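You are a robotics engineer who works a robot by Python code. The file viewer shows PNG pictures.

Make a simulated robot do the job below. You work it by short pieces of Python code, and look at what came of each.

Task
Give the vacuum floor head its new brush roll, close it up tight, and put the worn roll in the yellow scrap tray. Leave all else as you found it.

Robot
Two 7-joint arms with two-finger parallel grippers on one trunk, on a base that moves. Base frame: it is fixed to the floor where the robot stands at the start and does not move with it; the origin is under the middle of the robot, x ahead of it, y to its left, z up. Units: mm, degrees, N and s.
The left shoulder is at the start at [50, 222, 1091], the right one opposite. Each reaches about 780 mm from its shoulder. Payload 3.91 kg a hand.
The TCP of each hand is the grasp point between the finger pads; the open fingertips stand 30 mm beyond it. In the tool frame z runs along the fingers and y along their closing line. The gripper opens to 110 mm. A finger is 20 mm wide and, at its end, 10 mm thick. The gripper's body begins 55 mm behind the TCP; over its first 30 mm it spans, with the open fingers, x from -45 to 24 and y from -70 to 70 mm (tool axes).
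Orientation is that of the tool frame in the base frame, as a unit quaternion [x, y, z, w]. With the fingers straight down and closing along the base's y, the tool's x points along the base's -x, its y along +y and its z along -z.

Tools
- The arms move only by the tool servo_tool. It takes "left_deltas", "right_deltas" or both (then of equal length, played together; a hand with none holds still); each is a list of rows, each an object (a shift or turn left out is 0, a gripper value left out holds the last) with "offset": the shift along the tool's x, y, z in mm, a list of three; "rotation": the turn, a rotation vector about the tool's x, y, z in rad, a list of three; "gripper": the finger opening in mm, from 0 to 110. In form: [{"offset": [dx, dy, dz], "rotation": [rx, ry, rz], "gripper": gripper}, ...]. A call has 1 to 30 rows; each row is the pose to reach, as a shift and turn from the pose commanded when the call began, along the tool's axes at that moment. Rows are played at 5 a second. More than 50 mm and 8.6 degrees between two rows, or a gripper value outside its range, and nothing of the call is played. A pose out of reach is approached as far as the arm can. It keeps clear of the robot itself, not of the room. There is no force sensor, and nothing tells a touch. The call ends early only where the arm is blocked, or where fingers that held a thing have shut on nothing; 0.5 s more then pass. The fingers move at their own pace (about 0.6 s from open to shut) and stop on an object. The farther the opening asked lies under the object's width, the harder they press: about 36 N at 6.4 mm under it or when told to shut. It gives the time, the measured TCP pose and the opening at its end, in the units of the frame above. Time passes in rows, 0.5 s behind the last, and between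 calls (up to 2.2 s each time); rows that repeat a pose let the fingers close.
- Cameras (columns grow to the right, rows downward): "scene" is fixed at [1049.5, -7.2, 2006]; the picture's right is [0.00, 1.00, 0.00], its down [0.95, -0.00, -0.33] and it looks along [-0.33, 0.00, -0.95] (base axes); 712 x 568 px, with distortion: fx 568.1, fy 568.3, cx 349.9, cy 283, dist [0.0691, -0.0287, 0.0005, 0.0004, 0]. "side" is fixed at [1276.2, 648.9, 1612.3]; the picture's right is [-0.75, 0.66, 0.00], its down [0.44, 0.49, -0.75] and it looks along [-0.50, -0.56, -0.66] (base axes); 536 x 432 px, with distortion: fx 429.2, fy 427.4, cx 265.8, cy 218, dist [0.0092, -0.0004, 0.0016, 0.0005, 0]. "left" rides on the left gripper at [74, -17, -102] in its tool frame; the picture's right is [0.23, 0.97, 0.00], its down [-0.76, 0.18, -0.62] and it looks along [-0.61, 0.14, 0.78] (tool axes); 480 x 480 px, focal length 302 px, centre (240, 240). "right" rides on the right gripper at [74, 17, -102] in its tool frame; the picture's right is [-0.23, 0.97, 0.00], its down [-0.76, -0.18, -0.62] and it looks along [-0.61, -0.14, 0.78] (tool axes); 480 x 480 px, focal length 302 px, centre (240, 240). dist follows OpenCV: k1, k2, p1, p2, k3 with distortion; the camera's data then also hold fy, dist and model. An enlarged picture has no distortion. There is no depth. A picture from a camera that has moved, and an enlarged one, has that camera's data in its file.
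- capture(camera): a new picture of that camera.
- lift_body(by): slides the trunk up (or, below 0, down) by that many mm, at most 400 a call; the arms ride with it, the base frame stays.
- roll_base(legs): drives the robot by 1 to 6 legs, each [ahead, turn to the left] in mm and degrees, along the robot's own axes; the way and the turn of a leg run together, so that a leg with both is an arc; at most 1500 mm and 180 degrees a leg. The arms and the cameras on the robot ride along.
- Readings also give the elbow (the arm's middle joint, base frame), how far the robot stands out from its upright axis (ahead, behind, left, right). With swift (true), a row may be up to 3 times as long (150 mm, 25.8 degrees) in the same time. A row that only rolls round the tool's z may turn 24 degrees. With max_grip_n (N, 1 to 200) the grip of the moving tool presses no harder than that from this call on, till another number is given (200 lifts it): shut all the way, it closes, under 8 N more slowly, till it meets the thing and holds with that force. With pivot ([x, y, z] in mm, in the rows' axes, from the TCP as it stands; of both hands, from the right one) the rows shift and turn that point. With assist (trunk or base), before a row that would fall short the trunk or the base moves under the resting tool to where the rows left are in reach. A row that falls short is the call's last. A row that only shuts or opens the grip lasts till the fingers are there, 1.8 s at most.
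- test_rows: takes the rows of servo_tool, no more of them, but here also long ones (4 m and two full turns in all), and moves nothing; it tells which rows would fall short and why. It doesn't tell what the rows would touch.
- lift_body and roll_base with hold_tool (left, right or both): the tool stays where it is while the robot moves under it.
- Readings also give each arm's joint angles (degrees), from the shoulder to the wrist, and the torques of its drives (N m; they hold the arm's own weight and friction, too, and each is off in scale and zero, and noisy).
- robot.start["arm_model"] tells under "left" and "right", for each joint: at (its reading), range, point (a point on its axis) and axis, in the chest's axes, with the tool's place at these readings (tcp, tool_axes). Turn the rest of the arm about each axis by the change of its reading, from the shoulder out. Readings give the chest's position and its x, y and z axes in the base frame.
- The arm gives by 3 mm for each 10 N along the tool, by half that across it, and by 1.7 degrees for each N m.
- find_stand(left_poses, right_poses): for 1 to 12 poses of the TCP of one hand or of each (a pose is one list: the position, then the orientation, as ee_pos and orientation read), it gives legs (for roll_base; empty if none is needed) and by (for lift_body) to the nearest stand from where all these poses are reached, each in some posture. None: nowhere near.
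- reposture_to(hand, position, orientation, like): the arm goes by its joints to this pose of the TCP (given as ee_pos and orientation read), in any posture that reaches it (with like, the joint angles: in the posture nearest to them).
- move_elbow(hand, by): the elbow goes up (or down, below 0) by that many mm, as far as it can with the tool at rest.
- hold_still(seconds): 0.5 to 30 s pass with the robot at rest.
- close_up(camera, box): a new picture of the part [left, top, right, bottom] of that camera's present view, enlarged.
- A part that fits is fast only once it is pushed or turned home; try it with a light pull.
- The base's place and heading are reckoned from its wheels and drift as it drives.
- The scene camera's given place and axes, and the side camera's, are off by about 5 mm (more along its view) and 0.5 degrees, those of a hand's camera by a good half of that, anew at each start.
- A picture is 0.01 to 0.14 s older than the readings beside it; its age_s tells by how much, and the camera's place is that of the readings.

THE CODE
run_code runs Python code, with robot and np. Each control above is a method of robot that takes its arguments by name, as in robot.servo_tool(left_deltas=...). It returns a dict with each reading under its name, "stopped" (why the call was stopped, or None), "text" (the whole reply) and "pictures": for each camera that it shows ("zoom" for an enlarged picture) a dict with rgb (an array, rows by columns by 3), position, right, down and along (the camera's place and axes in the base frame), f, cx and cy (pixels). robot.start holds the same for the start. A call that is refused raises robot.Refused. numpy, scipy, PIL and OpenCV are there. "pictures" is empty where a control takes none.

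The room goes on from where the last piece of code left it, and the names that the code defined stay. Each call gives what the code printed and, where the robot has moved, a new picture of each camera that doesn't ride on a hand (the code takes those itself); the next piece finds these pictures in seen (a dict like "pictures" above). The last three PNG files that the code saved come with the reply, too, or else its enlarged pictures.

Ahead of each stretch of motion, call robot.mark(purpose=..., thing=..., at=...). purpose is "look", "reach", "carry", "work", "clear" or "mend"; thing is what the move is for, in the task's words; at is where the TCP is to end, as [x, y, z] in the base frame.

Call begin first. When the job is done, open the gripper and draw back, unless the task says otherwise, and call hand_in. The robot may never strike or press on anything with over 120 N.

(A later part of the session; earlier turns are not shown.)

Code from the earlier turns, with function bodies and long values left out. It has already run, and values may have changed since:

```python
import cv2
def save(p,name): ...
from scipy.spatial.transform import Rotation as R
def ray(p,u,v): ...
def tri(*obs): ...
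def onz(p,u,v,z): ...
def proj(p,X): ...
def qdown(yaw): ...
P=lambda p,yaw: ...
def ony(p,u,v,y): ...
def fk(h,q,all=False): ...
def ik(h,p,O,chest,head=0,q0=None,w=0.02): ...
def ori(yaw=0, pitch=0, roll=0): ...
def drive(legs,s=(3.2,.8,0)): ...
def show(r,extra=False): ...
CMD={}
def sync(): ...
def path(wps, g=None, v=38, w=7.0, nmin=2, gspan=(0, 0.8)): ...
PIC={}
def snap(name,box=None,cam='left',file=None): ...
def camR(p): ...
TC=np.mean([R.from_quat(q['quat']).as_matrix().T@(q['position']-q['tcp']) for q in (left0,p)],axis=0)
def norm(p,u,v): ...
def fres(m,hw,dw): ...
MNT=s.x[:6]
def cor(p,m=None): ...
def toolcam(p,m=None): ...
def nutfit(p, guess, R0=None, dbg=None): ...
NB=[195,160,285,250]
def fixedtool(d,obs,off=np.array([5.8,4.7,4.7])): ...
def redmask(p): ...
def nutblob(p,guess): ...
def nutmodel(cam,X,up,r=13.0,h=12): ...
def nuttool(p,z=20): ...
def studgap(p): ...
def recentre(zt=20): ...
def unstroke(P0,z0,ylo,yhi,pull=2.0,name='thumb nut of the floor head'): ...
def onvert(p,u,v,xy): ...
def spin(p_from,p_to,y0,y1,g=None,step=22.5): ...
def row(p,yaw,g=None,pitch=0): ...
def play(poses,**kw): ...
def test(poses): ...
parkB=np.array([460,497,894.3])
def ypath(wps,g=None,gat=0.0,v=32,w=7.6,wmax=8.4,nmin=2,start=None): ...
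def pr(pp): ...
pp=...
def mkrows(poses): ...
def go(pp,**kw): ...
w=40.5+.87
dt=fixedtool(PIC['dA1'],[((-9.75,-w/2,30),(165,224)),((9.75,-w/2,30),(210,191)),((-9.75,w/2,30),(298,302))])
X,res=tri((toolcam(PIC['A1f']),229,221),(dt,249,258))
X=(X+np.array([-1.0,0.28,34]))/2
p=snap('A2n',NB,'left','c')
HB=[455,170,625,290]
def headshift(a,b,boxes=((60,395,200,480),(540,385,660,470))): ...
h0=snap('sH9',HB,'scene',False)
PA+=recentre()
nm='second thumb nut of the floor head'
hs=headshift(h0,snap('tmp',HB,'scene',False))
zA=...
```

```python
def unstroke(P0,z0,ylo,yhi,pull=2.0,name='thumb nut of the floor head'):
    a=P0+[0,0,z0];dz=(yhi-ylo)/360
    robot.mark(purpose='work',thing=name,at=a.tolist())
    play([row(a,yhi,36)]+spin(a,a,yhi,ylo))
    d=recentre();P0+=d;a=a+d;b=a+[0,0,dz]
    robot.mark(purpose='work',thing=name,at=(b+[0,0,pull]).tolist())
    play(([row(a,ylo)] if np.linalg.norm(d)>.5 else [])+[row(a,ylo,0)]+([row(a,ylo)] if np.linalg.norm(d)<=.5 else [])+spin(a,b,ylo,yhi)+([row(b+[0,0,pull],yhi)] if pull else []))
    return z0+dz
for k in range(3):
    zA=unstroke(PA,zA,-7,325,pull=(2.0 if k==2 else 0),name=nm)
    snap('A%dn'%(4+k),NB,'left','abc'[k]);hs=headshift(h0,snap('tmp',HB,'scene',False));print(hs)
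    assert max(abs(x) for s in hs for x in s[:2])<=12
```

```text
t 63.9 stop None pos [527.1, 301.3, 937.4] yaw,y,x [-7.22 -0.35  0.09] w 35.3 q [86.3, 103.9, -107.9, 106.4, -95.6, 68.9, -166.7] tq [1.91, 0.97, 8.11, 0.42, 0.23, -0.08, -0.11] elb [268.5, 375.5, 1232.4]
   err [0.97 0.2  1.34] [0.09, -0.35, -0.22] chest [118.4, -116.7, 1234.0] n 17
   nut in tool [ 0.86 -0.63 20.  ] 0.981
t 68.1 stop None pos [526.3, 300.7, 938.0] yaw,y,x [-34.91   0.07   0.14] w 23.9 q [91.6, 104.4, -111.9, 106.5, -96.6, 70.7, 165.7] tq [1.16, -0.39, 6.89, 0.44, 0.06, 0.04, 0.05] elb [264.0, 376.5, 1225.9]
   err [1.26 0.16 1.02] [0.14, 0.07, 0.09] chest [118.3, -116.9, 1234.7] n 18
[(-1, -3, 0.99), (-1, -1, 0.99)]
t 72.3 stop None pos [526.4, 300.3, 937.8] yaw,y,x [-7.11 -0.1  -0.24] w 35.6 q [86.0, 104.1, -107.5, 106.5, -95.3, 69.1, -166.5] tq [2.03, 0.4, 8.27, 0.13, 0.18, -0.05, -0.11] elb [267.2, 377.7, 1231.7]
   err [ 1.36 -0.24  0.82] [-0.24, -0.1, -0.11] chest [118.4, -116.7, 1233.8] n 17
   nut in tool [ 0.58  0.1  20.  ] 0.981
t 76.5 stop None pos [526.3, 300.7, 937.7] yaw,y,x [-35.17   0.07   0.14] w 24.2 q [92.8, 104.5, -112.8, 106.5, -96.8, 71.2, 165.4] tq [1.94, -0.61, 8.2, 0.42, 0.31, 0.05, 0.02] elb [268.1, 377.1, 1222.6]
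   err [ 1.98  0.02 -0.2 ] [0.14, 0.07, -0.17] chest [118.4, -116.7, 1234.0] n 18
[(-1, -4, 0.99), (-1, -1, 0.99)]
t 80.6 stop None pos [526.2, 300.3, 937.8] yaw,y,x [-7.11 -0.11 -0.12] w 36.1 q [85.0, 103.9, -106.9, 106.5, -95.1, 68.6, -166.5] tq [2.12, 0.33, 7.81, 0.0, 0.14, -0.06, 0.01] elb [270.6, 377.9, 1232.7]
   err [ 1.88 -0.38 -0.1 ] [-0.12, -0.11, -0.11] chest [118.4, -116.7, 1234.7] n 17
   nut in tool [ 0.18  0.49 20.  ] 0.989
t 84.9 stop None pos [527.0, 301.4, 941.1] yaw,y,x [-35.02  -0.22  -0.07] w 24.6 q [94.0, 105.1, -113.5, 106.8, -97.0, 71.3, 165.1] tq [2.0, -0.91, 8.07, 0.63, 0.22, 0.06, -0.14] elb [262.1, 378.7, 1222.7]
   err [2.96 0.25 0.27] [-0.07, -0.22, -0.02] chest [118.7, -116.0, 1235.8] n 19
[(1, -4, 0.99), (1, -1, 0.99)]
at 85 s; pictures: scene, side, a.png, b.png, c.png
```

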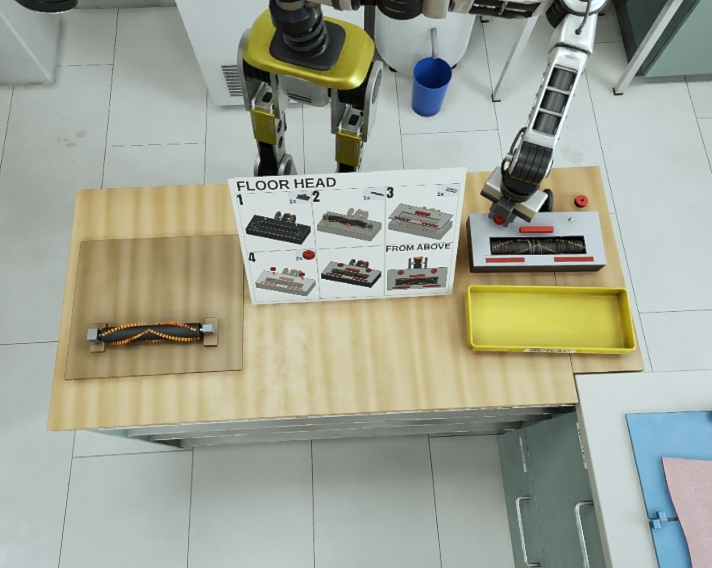

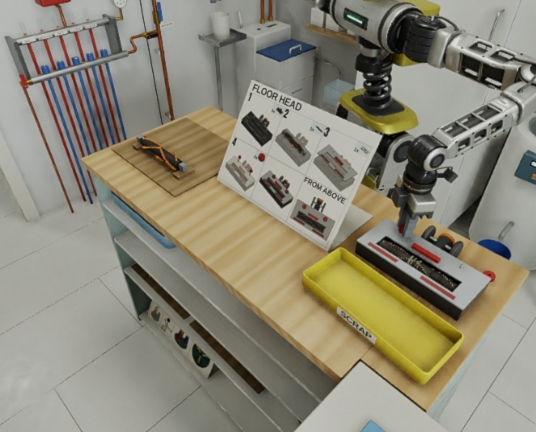

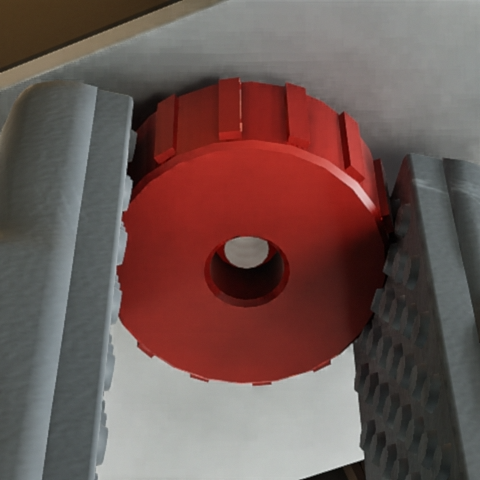

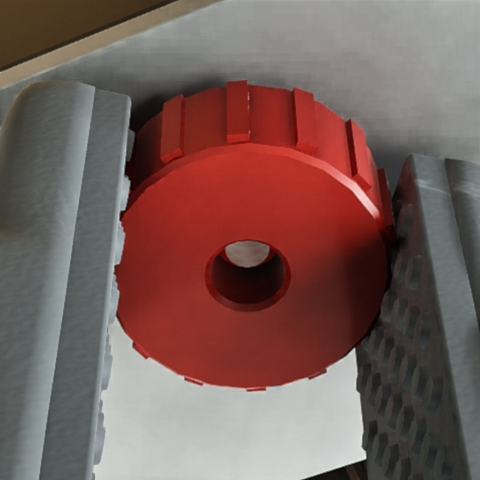

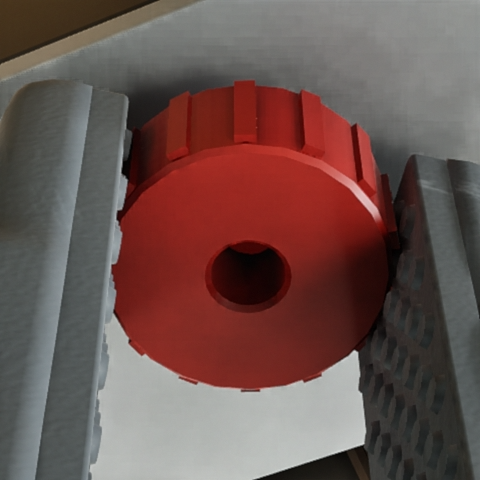

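```python
c=cor(PIC['PB1']);print(onz(c,20,222,863),onz(c,88,0,863),onz(c,222,0,863),onz(c,479,228,863))
parkA=np.array([410,463,894.3])
pp=ypath([(PA+[0,0,22],317),([505,335,982],295),([440,430,978],255),(parkA+[0,0,35],225),(parkA,210)],v=28)
pr(pp)
robot.mark(purpose='carry',thing=nm,at=parkA.tolist())
go(pp)
snap('PA1n',NB,'left','c');snap('PA1',file='a');snap('sH10',HB,'scene','b')
```

```text
[379.78 412.88 863.  ] [374.32 525.99 863.  ] [410.58 554.18 863.  ] [577.35 561.05 863.  ]
[524.  301.2 948.4] 322 0 None
[523.7 301.7 960.5] 315 0 None
[518.9 310.6 971.9] 307 0 None
[510.7 325.2 980.1] 300 0 None
[502.  339.9 982. ] 292 0 None
[491.  357.3 981.7] 285 0 None
[477.9 377.2 981.2] 278 0 None
[464.1 397.4 980.4] 270 0 None
[451.1 415.6 979.4] 263 0 None
[440.3 429.6 978. ] 255 0 None
[430.5 441.  972.7] 248 0 None
[420.8 451.6 960.9] 240 0 None
[413.3 459.6 945.7] 233 0 None
[410.  463.  930.2] 225 0 None
[410.  463.  914.1] 218 0 None
[410.  463.  901.1] 213 0 None
[410.  463.  894.3] 210 0 None
17 every row is in reach
t 88.8 stop None pos [413.6, 461.3, 895.8] yaw,y,x [-149.98   -0.05    0.25] w 24.6 q [96.8, 123.5, -120.5, 88.6, -93.7, 65.0, 14.2] tq [-2.29, -0.68, 8.18, 0.49, -0.08, -0.04, 0.0] elb [163.0, 370.4, 1210.0]
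   err [ 3.6 -1.7  1.5] [0.25, -0.05, 0.02] chest [118.1, -116.3, 1235.9] n 17
at 89 s; pictures: scene, side, c.png, a.png, b.png
```

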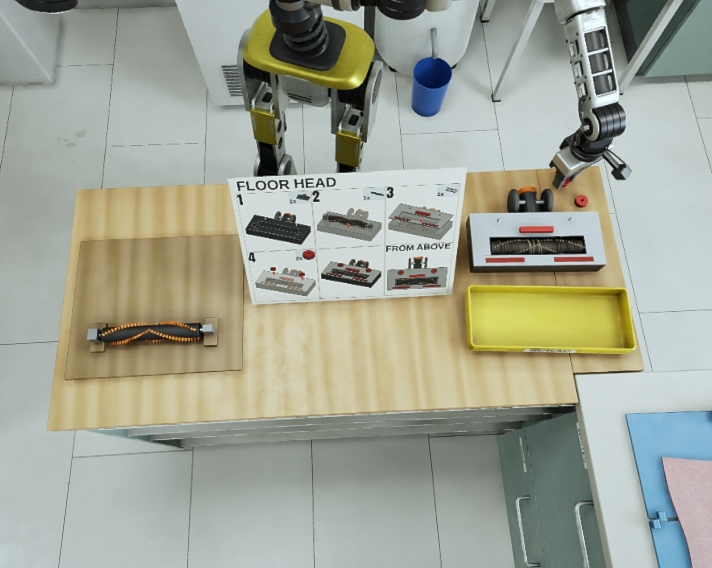

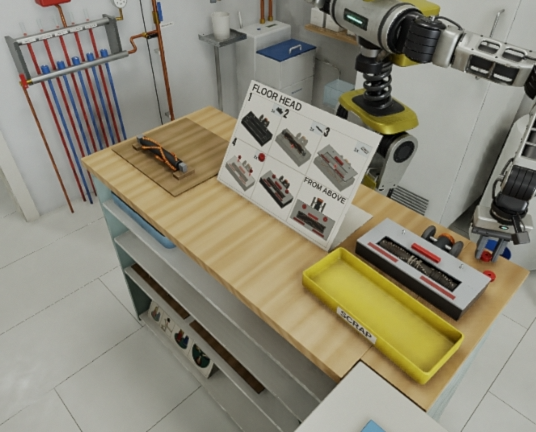

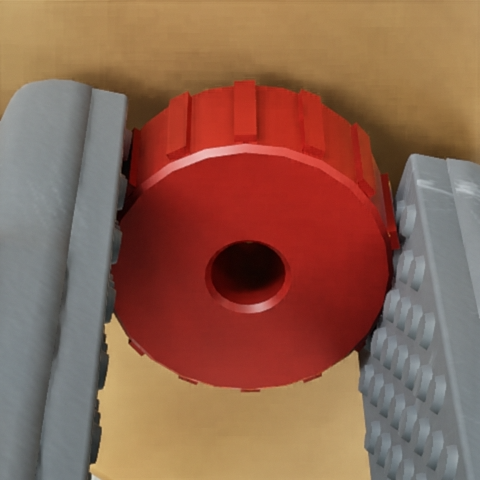

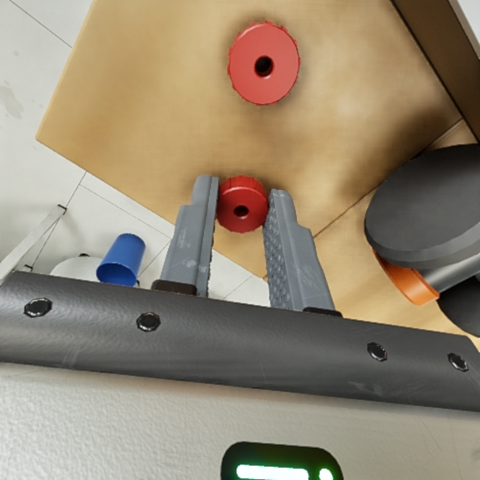

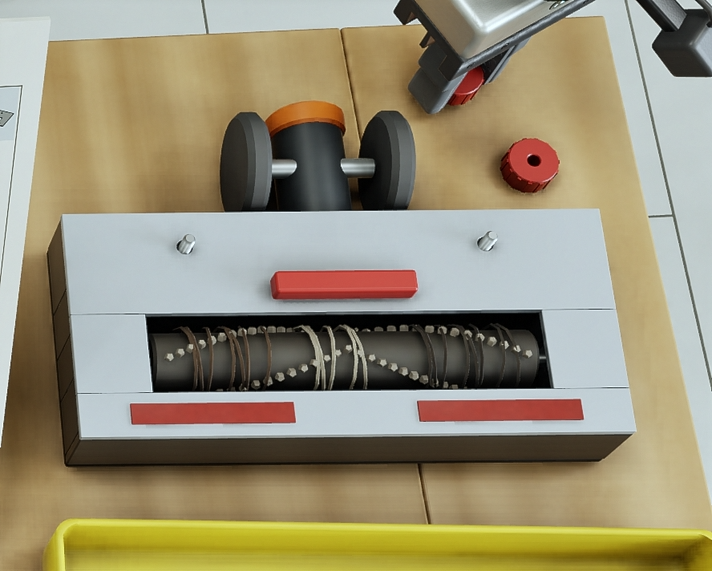

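```python
G=np.array([547.5,376.3,935.0])
pp=[row(parkA,210,36)]+ypath([(parkA+[0,0,32],200),([440,455,975],168),([520,398,980],115),(G+[0,0,16],90.2)],v=28)
pr(pp)
robot.mark(purpose='reach',thing='sole plate of the floor head',at=pp[-1][0].tolist())
go(pp)
snap('G1',file='a');snap('G1z',[130,60,380,310],'left','b');snap('dG1',[385,205,465,280],'side','c')
```

```text
[410.  463.  894.3] 210 0 36
[410. 463. 907.] 206 0 None
[410.  463.  927.6] 199 0 None
[413.2 462.3 944.2] 192 0 None
[420.6 460.5 958.9] 184 0 None
[430.  458.  969.7] 176 0 None
[439.6 455.1 974.9] 168 0 None
[449.3 450.7 976.3] 161 0 None
[460.8 443.7 977.5] 153 0 None
[473.3 434.8 978.4] 145 0 None
[486.2 424.8 979.1] 137 0 None
[498.9 414.7 979.6] 130 0 None
[510.8 405.2 979.9] 122 0 None
[521.2 397.1 979.9] 114 0 None
[530.5 390.  974.9] 106 0 None
[539.  383.2 964.4] 99 0 None
[544.7 378.6 955.4] 93 0 None
[547.5 376.3 951. ] 90 0 None
18 every row is in reach
t 93.1 stop None pos [547.9, 375.2, 951.4] yaw,y,x [90.08  0.    0.32] w 35.8 q [91.4, 103.1, -109.0, 90.3, -90.6, 72.4, -85.2] tq [2.07, 0.26, 8.11, 0.22, 0.01, -0.1, 0.04] elb [271.9, 377.0, 1228.9]
   err [ 0.4 -1.1  0.4] [0.32, 0.0, -0.12] chest [118.5, -115.9, 1237.3] n 18
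at 93 s; pictures: scene, side, a.png, b.png, c.png
```

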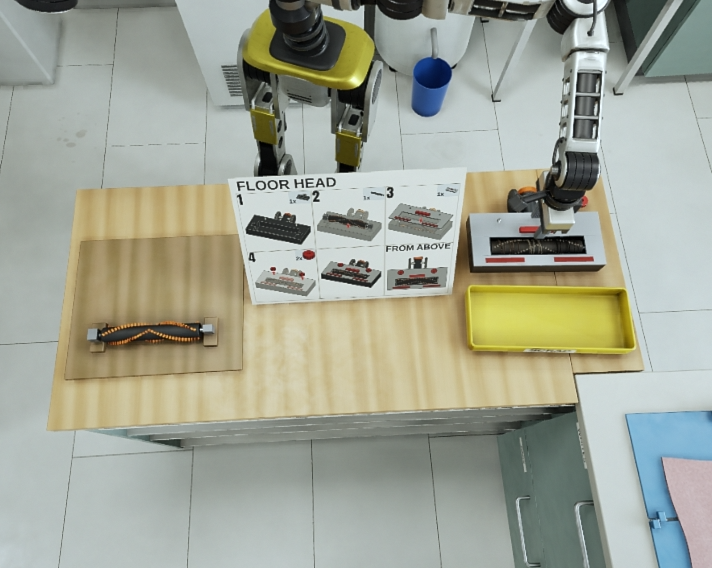

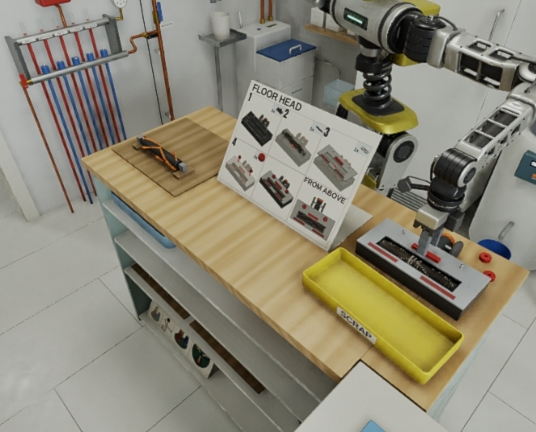

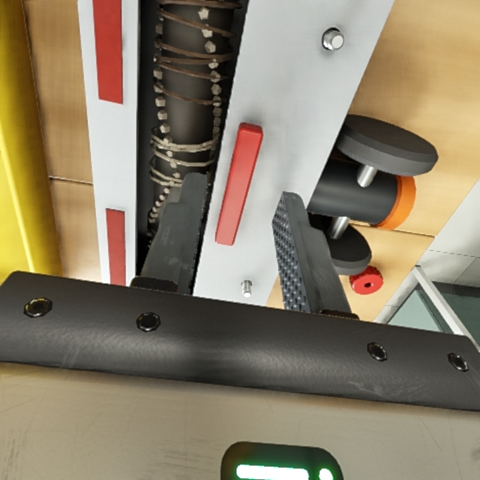

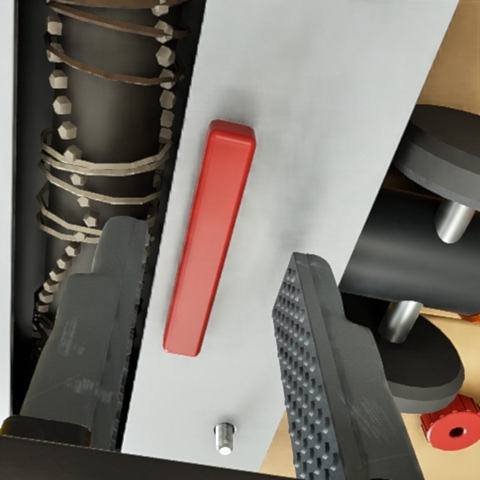

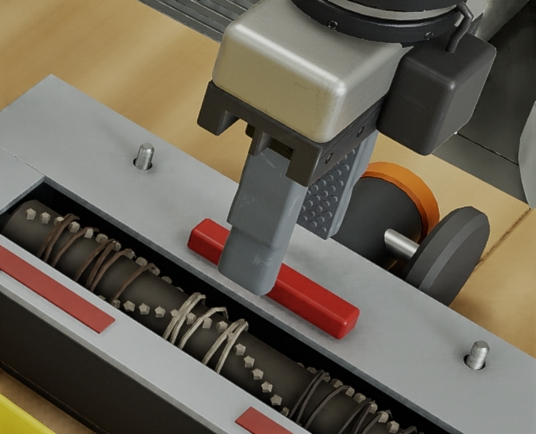

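```python
tz=toolcam(PIC['G1z']);tf=toolcam(PIC['G1'])
g4=np.array([onz(tz,*uv,36.5) for uv in [(210,130),(256,137),(198,356),(164,351)]]);print(g4,g4.mean(0))
sa=onz(tf,336,41,37.85);sb=onz(tz,225,450,37.85);print(sa,sb,np.linalg.norm(sa-sb),np.degrees(np.arctan2(*(sa-sb)[[1,0]])))
for a,b in [((394,0),(266,305)),((249,0),(193,294)),((77,0),(100,280))]:
    A=onz(tf,*a,48);B=onz(tf,*b,48);print(A,B,np.degrees(np.arctan2(*(A-B)[[1,0]])))
snap('G1a',[305,10,365,70],'left','a');snap('G1b',[220,255,280,315],'left','b')
```

```text
[[ 32.42  -8.41  36.5 ]
 [ 33.27   2.37  36.5 ]
 [-34.16   3.21  36.5 ]
 [-34.55  -7.16  36.5 ]] [-0.76 -2.5  36.5 ]
[71.98 20.2  37.85] [-74.93  21.76  37.85] 146.92660920797488 -0.6070623008343016
[88.92 39.14 48.  ] [-94.41  41.31  48.  ] -0.6790137003128788
[ 76.42 -14.79  48.  ] [-94.49 -13.61  48.  ] -0.3957195134682545
[ 61.6  -78.69  48.  ] [-94.6  -78.39  48.  ] -0.112553299623637
at 93 s; pictures: a.png, b.png
```

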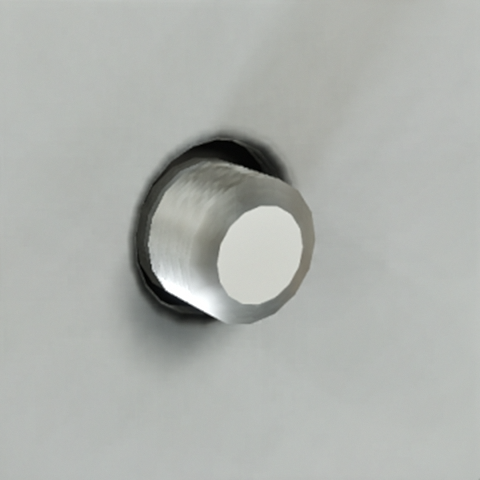

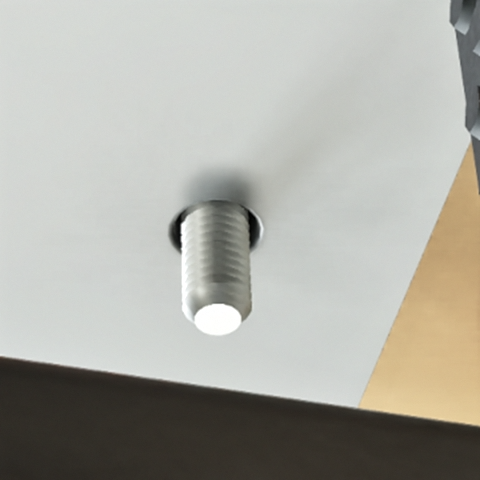

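```python
MNT0=MNT.copy();cpos=TC+MNT0[:3];ref=np.array([0,0,22.]);MNT=MNT0.copy();MNT[:3]=ref+(cpos-ref)*1.017-TC;print(MNT)
sa=onz(toolcam(PIC['G1a']),260,255,37.85);sb=onz(toolcam(PIC['G1b']),218,319,37.85);print(sa,sb,np.linalg.norm(sa-sb),np.degrees(np.arctan2(*(sa-sb)[[1,0]])))
print(nuttool(PIC['B3n']))
G=CMD['p']+CMD['O']@[-1.1,-2.5,16];YG=90.65;print(G)
robot.mark(purpose='reach',thing='sole plate of the floor head',at=G.tolist())
go(ypath([(G,YG)],v=10,g=26)+[row(G,YG),row(G,YG,0)])
snap('G2',file='a');snap('G2a',[315,10,375,70],'left','b');snap('G2b',[220,265,280,325],'left','c');snap('dG2',[385,205,465,280],'side',False);print(headshift(PIC['sH10'],snap('sH11',HB,'scene',False)))
```

```text
[ 3.38 -1.32  0.57  0.15 -0.09  0.14]
[73.09 21.15 37.85] [-76.4   22.21  37.85] 149.4947119078997 -0.40674467666924236
(array([-1.1 ,  0.26, 20.  ]), np.float64(1.0014620709365571))
[550.   377.41 935.  ]
5 every row is in reach
t 94.4 stop None pos [551.2, 376.5, 935.6] yaw,y,x [90.65  0.    0.16] w 11.2 q [90.2, 101.2, -111.2, 88.0, -89.4, 69.1, -85.4] tq [2.93, -0.54, 8.57, -0.43, 0.14, -0.1, -0.06] elb [285.0, 372.6, 1227.4]
   err [ 1.2  -0.91  0.6 ] [0.16, 0.0, -0.0] chest [118.5, -115.8, 1237.3] n 5
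[(0, 3, 0.99), (0, 3, 0.98)]
at 94 s; pictures: scene, side, a.png, b.png, c.png
```

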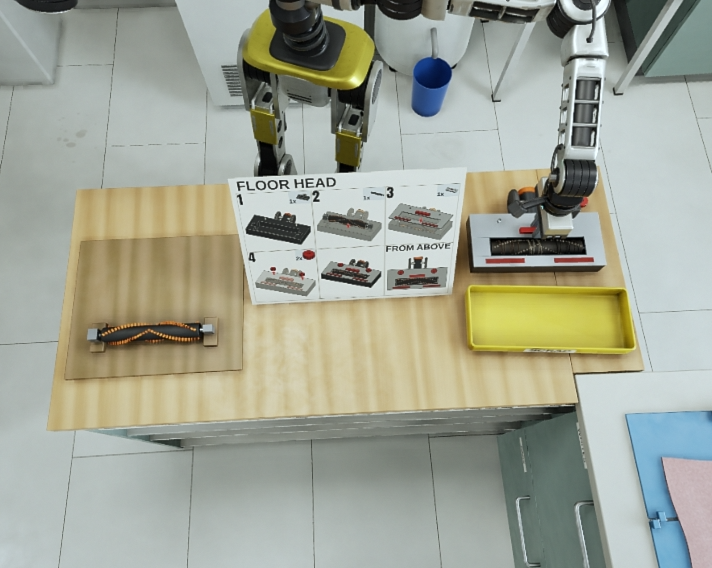

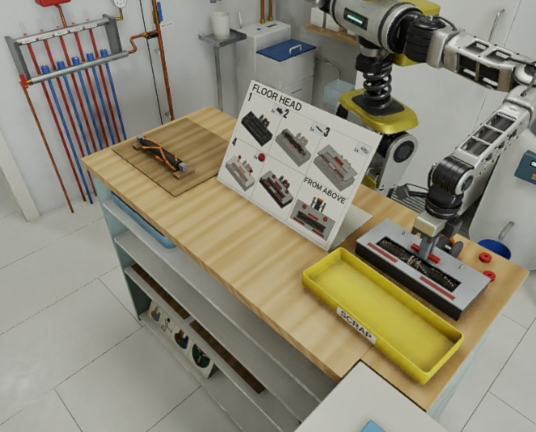

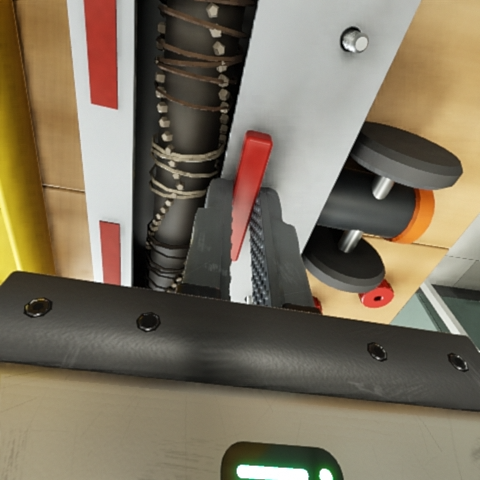

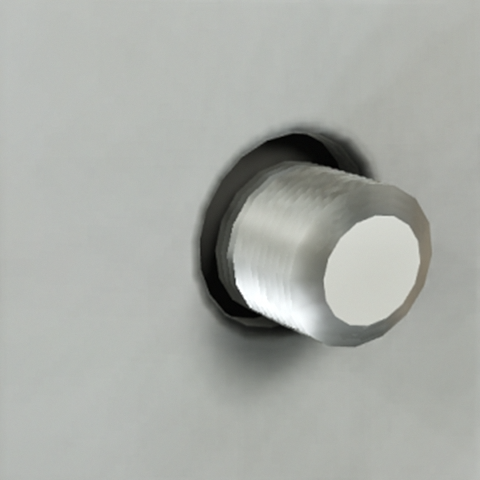

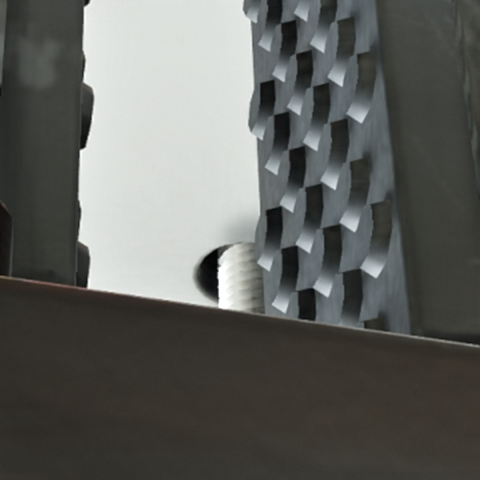

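```python
G=G+[-0.6,0,0]
robot.mark(purpose='carry',thing='sole plate of the floor head',at=(G+[0,0,24]).tolist())
go([row(G+[0,0,z],YG) for z in (2,7,14,20,24)])
snap('G3',file='a');snap('G3a',[315,10,375,70],'left',False);snap('dG3',[345,195,505,325],'side','c');snap('sH12',HB,'scene','b')
c=cor(PIC['A1']);print('stand',onz(c,52,33,864),onz(c,93,281,864),onz(c,0,23,864))
```

```text
5 every row is in reach
t 95.7 stop None pos [553.5, 378.4, 958.5] yaw,y,x [90.65  0.    0.16] w 11.1 q [90.8, 102.7, -107.2, 89.4, -90.1, 73.6, -85.4] tq [2.8, -0.35, 8.5, -0.18, 0.12, 0.05, 0.0] elb [277.4, 376.4, 1230.0]
   err [ 4.1   0.99 -0.5 ] [0.16, 0.0, -0.0] chest [118.4, -115.8, 1237.3] n 5
stand [486.29 191.13 864.  ] [670.65 198.5  864.  ] [487.72 166.36 864.  ]
at 96 s; pictures: scene, side, a.png, c.png, b.png
```

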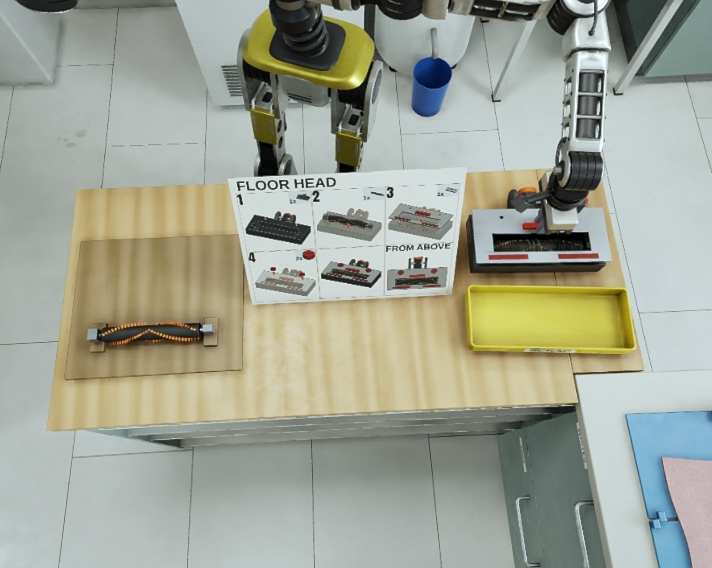

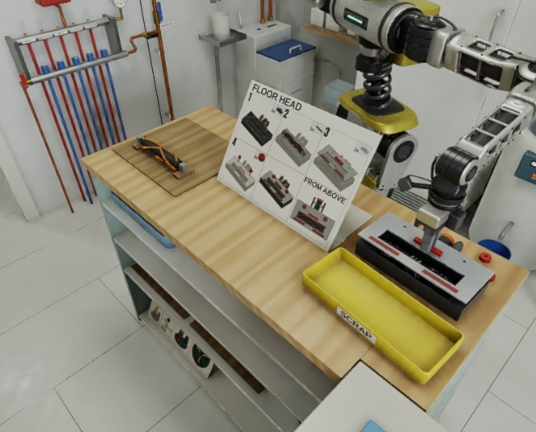

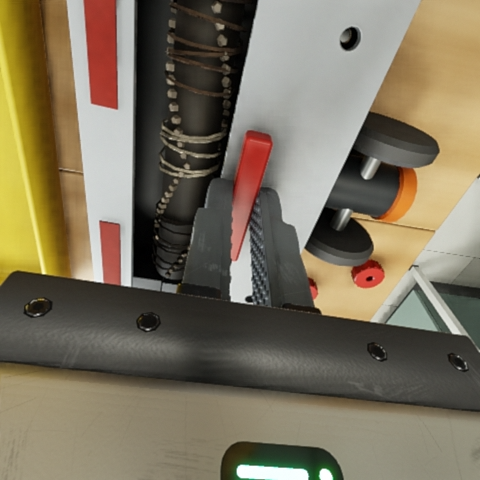

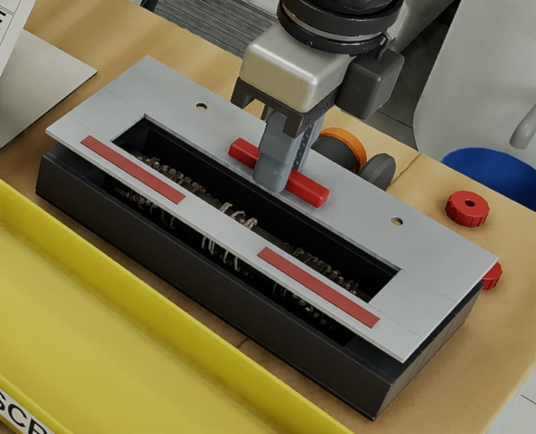

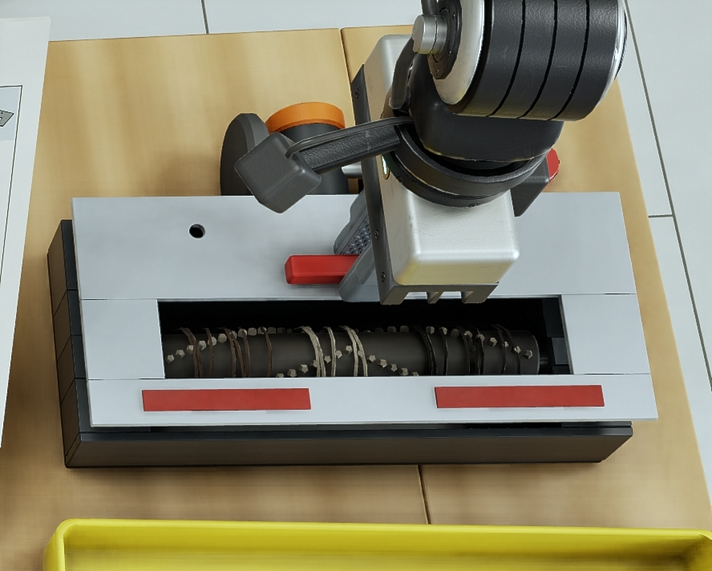

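```python
parkP=np.array([401,180,897.3]);YP=92.0
pp=ypath([([535,372,978],YG),([445,330,978],YG),([404,230,974],YP),(parkP+[0,0,55],YP),(parkP+[0,0,12],YP),(parkP,YP)],v=30)
pr(pp)
robot.mark(purpose='carry',thing='sole plate of the floor head',at=parkP.tolist())
t=test(pp)
```

```text
[543.8 375.4 970.1] 91 0 None
[528.1 369.4 978. ] 91 0 None
[500.3 359.5 978. ] 91 0 None
[469.3 346.4 978. ] 91 0 None
[445.7 330.7 978. ] 91 0 None
[430.3 309.3 977.7] 91 0 None
[417.  281.1 976.9] 91 0 None
[407.6 250.8 975.4] 92 0 None
[403.3 221.7 972.9] 92 0 None
[401.4 188.3 961.8] 92 0 None
[401.  180.  941.7] 92 0 None
[401.  180.  910.2] 92 0 None
[401. 180. 900.] 92 0 None
[401.  180.  897.3] 92 0 None
14 every row is in reach
at 96 s; pictures: scene, side
```

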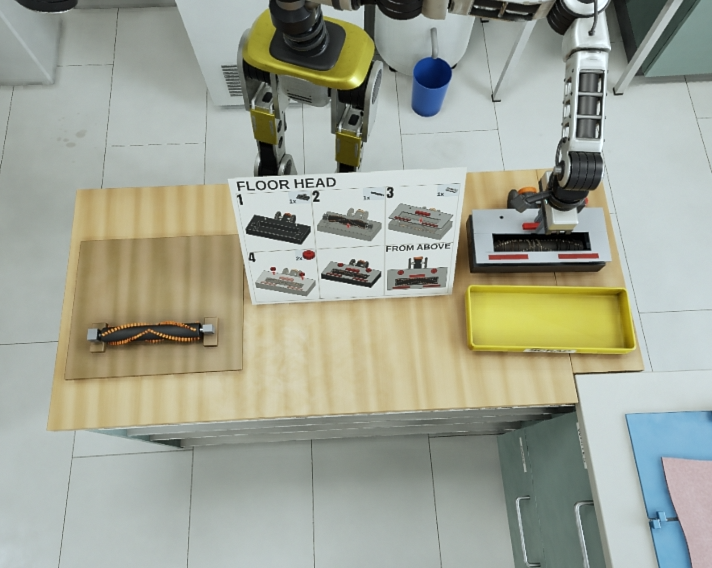

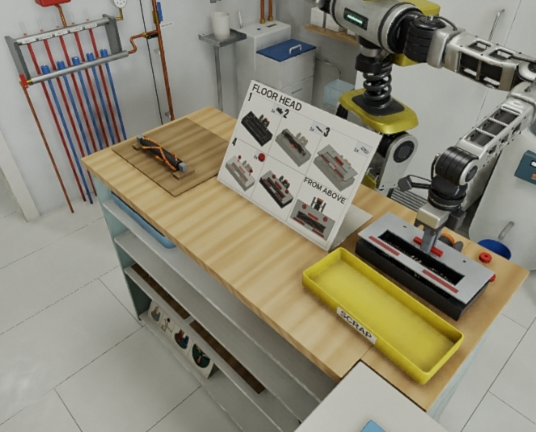

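```python
robot.mark(purpose='carry',thing='sole plate of the floor head',at=parkP.tolist())
pp=pp[:11]+[row(parkP+[0,0,z],YP) for z in (22,9,2.5,0)]
play(pp)
snap('P1',file='a');snap('dH13',[345,195,505,325],'side','c');snap('sH13',HB,'scene','b')
```

```text
t 99.1 stop None pos [404.1, 180.5, 895.8] yaw,y,x [91.78 -0.16  0.16] w 11.1 q [85.2, 106.8, -127.2, 138.0, -123.1, 62.3, -31.7] tq [0.25, 0.94, 5.12, 2.26, 0.35, -0.23, -0.15] elb [249.5, 378.1, 1228.5]
   err [ 3.1  0.5 -1.5] [0.16, -0.16, -0.22] chest [119.0, -115.7, 1235.0] n 15
at 99 s; pictures: scene, side, a.png, c.png, b.png
```

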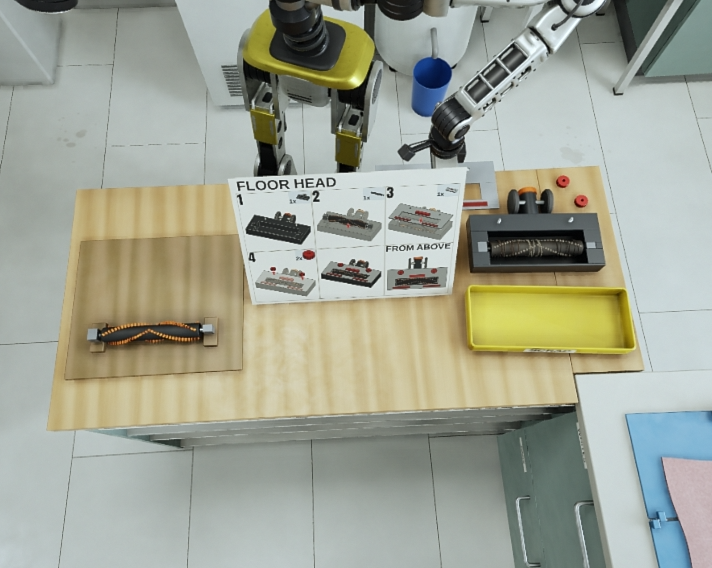

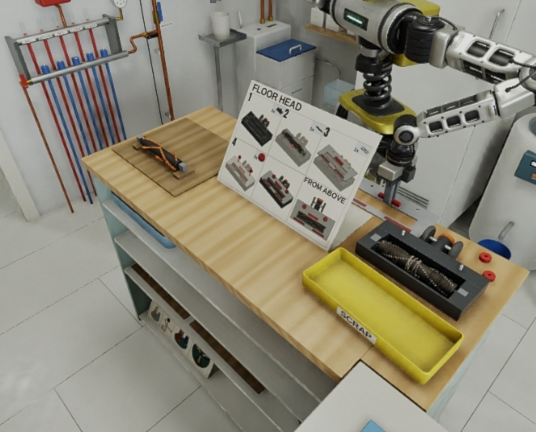

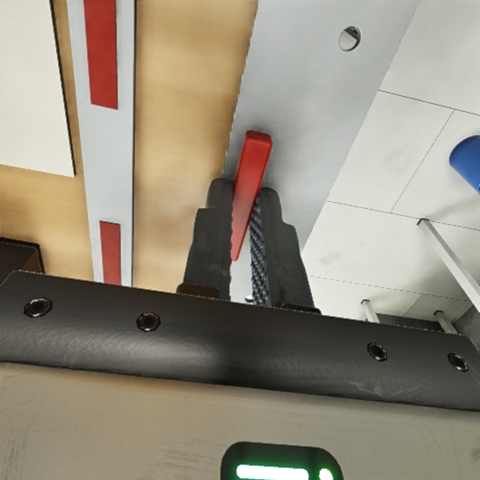

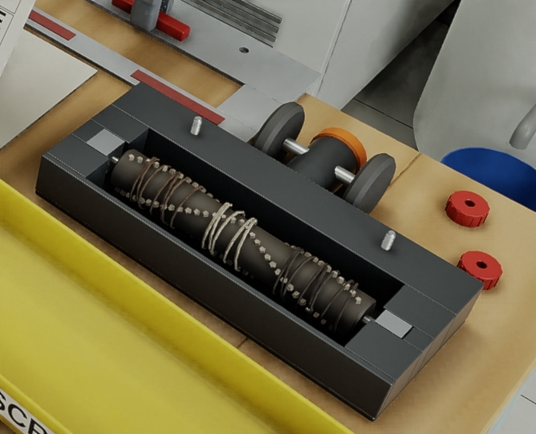

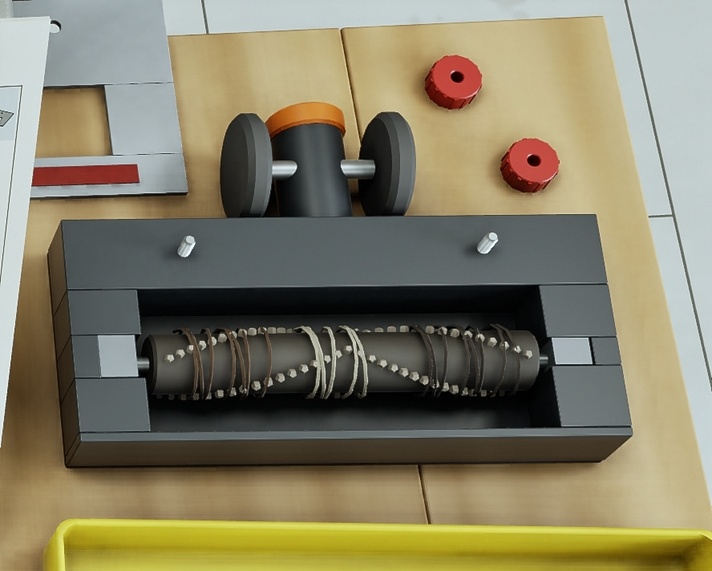

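```python
s=PIC['sH13'];d=PIC['dH13']
for k,a,b in [('studA',(189,239),(199,119)),('studB',(492,236),(391,234)),('big near -y',(99,335),(104,128)),('big far -y',(102,376),(86,143)),('big far +y',(138,376),(105,156)),('big near +y',(135,335),(123,141)),
 ('sm near -y',(552,338),(386,309)),('sm near +y',(590,338),(412,325)),('sm far +y',(594,364),(402,338)),('sm far -y',(555,364),(375,320)),
 ('cav near -y',(137,290),(149,128)),('cav far -y',(150,430),(86,178)),('cav near +y',(540,285),(404,284)),('cav far +y',(560,427),(345,347))]:
    print(k,tri((s,*a),(d,*b)))
print(onz(s,390,334,894),onz(s,390,394,894),onz(s,152,365,894),onz(s,535,360,894))
snap('sL13',[468,228,508,263],'scene','a');snap('sR13',[568,228,608,263],'scene','b');snap('dR13',[440,272,485,308],'side','c');snap('dL13',[358,225,403,261],'side',False)
```

```text
studA (array([534.23, 307.92, 917.36]), [0.0, 0.0])
studB (array([533.65, 456.93, 917.81]), [0.4, 0.4])
big near -y (array([580.69, 262.34, 905.67]), [0.3, 0.3])
big far -y (array([601.64, 262.62, 904.16]), [0.2, 0.2])
big far +y (array([602.  , 280.01, 904.29]), [0.5, 0.5])
big near +y (array([581.02, 279.82, 905.61]), [0.7, 0.7])
sm near -y (array([582.81, 484.66, 905.95]), [0.0, 0.0])
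sm near +y (array([583.6 , 502.53, 907.35]), [0.2, 0.2])
sm far +y (array([596.66, 503.29, 906.03]), [0.0, 0.0])
sm far -y (array([596.28, 484.53, 905.79]), [0.2, 0.2])
cav near -y (array([555.95, 283.38, 904.84]), [0.0, 0.0])
cav far -y (array([629.37, 284.13, 903.37]), [0.1, 0.1])
cav near +y (array([555.1 , 481.96, 906.48]), [0.6, 0.6])
cav far +y (array([628.69, 483.03, 904.71]), [0.4, 0.4])
[575.31 409.9  894.  ] [607.33 406.21 894.  ] [591.56 290.37 894.  ] [589.47 480.01 894.  ]
at 99 s; pictures: a.png, b.png, c.png
```

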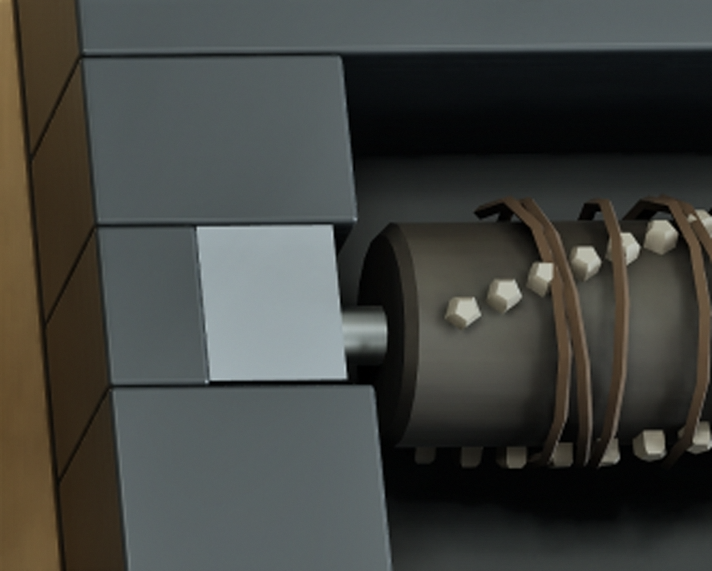

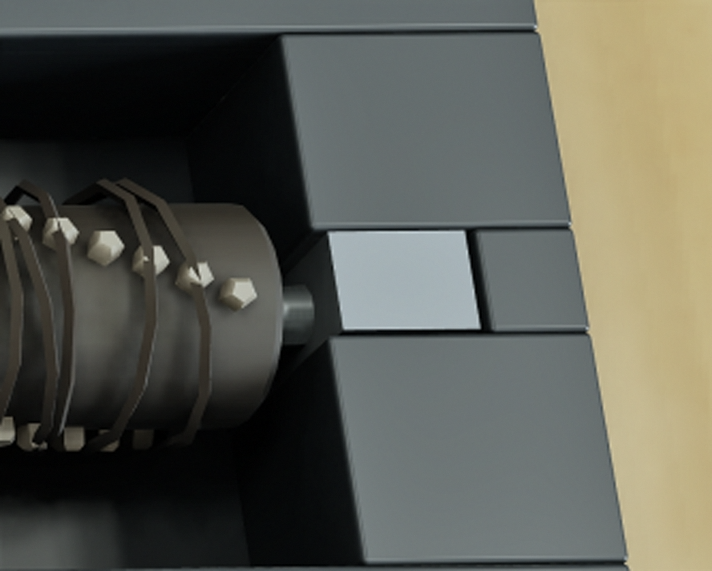

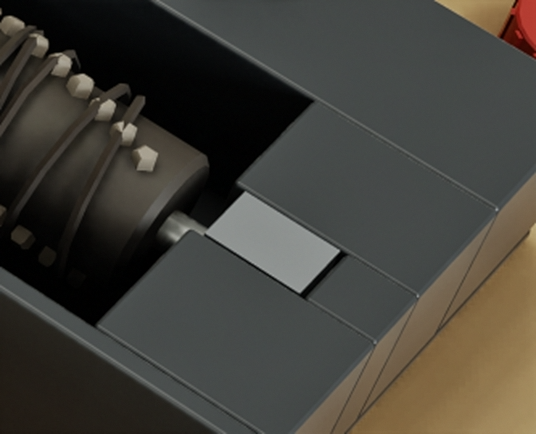

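```python
RW=np.array([582.0,377.4,911.0])
pp=[row(parkP,YP,30)]+ypath([(parkP+[0,2,40],YP),([420,255,972],YP),([490,335,980],YG),([560,370,972],YG),(RW+[0,0,34],YG)],v=32,g=44,gat=.3)
pr(pp)
robot.mark(purpose='reach',thing='worn roll',at=pp[-1][0].tolist())
go(pp)
snap('W1',file='a');snap('W1z',[130,0,400,300],'left','b');snap('sH14',HB,'scene','c')
```

```text
[401.  180.  897.3] 92 0 30
[401.  180.3 914.7] 92 0 None
[401.1 182.9 940.3] 92 0 None
[406.1 207.  958.1] 92 0 None
[415.9 243.6 969.8] 92 0 44
[428.9 272.1 974.6] 92 0 44
[449.6 298.8 977.8] 91 0 44
[474.6 322.9 979.7] 91 0 44
[500.8 342.1 979.8] 91 0 44
[531.9 358.3 977.2] 91 0 44
[560.2 370.1 971.9] 91 0 44
[575.4 375.5 956.5] 91 0 44
[582.  377.4 945. ] 91 0 44
13 every row is in reach
t 102.4 stop None pos [586.3, 375.5, 943.7] yaw,y,x [90.4  -0.08  0.08] w 44.2 q [86.3, 95.0, -106.4, 80.9, -86.5, 70.2, -86.9] tq [3.41, 0.32, 7.73, -0.29, -0.02, -0.15, 0.03] elb [314.1, 370.7, 1228.7]
   err [ 4.3 -1.9 -1.3] [0.08, -0.08, -0.25] chest [119.0, -115.7, 1234.5] n 13
at 102 s; pictures: scene, side, a.png, b.png, c.png
```

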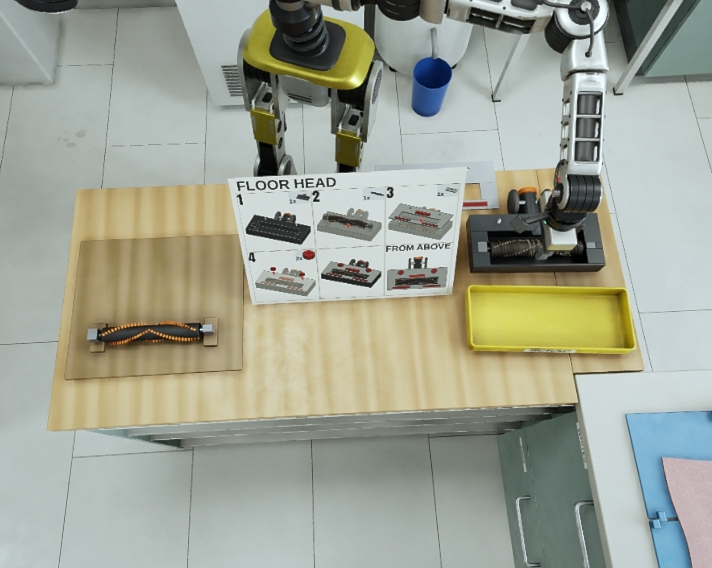

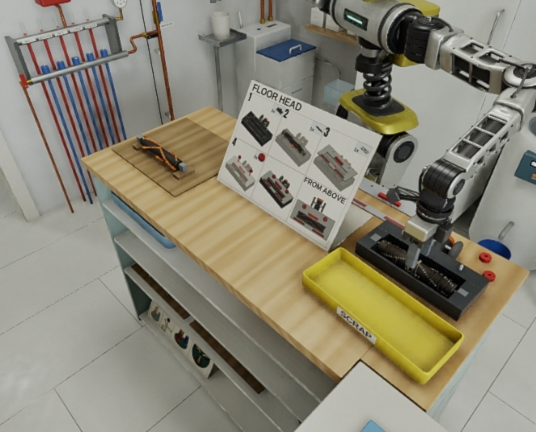

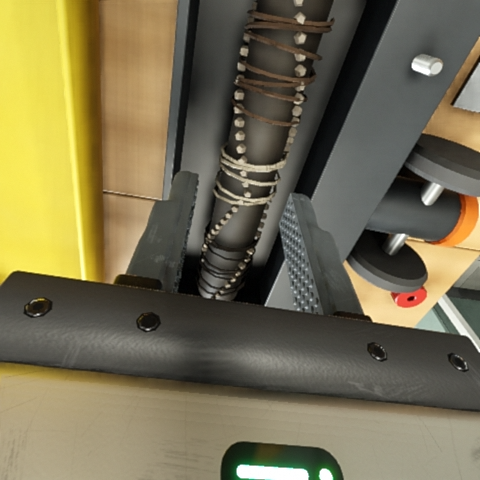

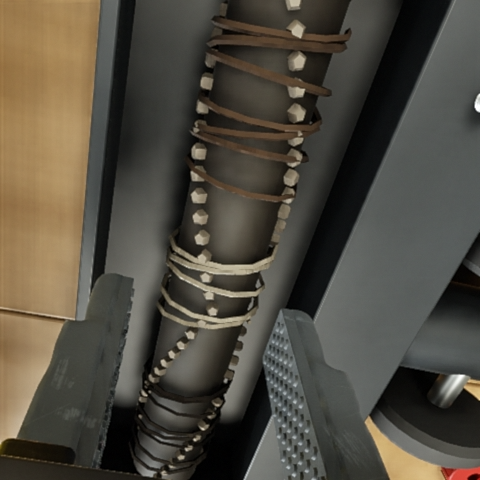

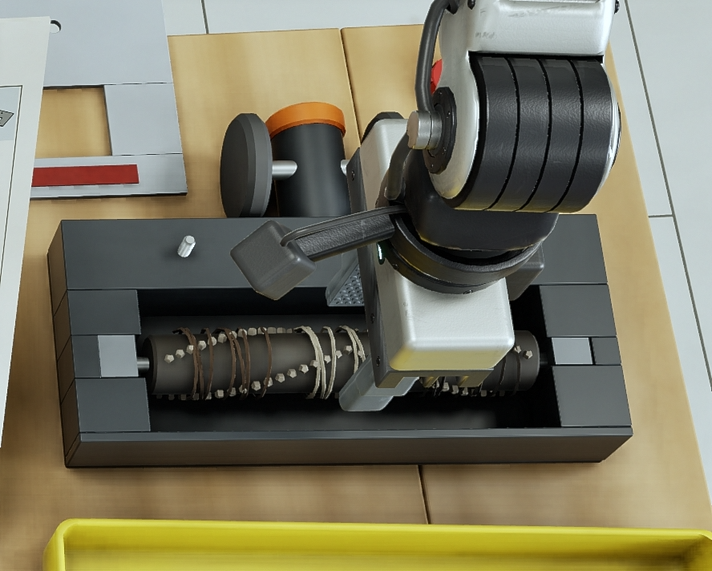

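```python
tf=toolcam(PIC['W1']);tz=toolcam(PIC['W1z'])
print('stud',onz(tf,436,67,31))
for a,b in [((456,0),(308,322)),((117,0),(92,275)),((98,0),(76,320))]:
    A=onz(tz,*a,44.2);B=onz(tz,*b,44.2);print(A,B,np.degrees(np.arctan2(*(A-B)[[1,0]])))
def cylaxis(cam,l,r,z):
    o,a=ray(cam,*l);_,b=ray(cam,*r);m=(a+b)/np.linalg.norm(a+b);t=(z-o[2])/m[2];return o+m*t,2*t*np.sin(np.arccos(a@b)/2)
print(cylaxis(tz,(206,72),(326,76),55.5),cylaxis(tz,(182,215),(281,228),55.5))
```

```text
stud [74.29 59.53 31.  ]
[90.56 40.36 44.2 ] [-0.24 38.11 44.2 ] 1.418563177206939
[ 72.51 -37.5   44.2 ] [  0.63 -36.86  44.2 ] -0.5098510794144598
[ 71.5  -41.86  44.2 ] [-17.64 -40.74  44.2 ] -0.7229432996572172
(array([65.49,  2.64, 55.5 ]), np.float64(32.62260234956602)) (array([24.01,  4.37, 55.5 ]), np.float64(32.46875572124794))
at 102 s; pictures: none, as the robot has not moved
```

```python
RW=CMD['p']+CMD['O']@[-0.4,2.5,0];RW[2]=911.5;print(RW)
robot.mark(purpose='reach',thing='worn roll',at=RW.tolist())
go([row(RW+[0,0,z],YG) for z in (26,14,5,0)]+[row(RW,YG),row(RW,YG,0)])
snap('W2',file='a');snap('dH15',[345,195,505,325],'side','b');snap('sH15',HB,'scene','c');print(headshift(PIC['sH14'],PIC['sH15']))
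SL=[468,222,518,262];SR=[565,222,615,262];DR=[440,265,490,305];DL=[358,218,408,258]
for n_,b_,c_ in (('sL15',SL,'scene'),('sR15',SR,'scene'),('dR15',DR,'side'),('dL15',DL,'side')):snap(n_,b_,c_,False)
```

```text
[579.5  377.77 911.5 ]
6 every row is in reach
t 104.2 stop None pos [582.2, 377.8, 911.3] yaw,y,x [90.49 -0.32  0.16] w 35.9 q [82.7, 93.2, -109.8, 79.0, -84.2, 63.2, -87.9] tq [3.18, 1.61, 6.78, -0.33, 0.19, 0.36, -0.1] elb [321.0, 363.8, 1226.9]
   err [ 2.7   0.03 -0.2 ] [0.16, -0.32, -0.16] chest [119.4, -115.6, 1234.5] n 6
[(0, 0, 0.98), (0, 0, 0.99)]
at 104 s; pictures: scene, side, a.png, b.png, c.png
```

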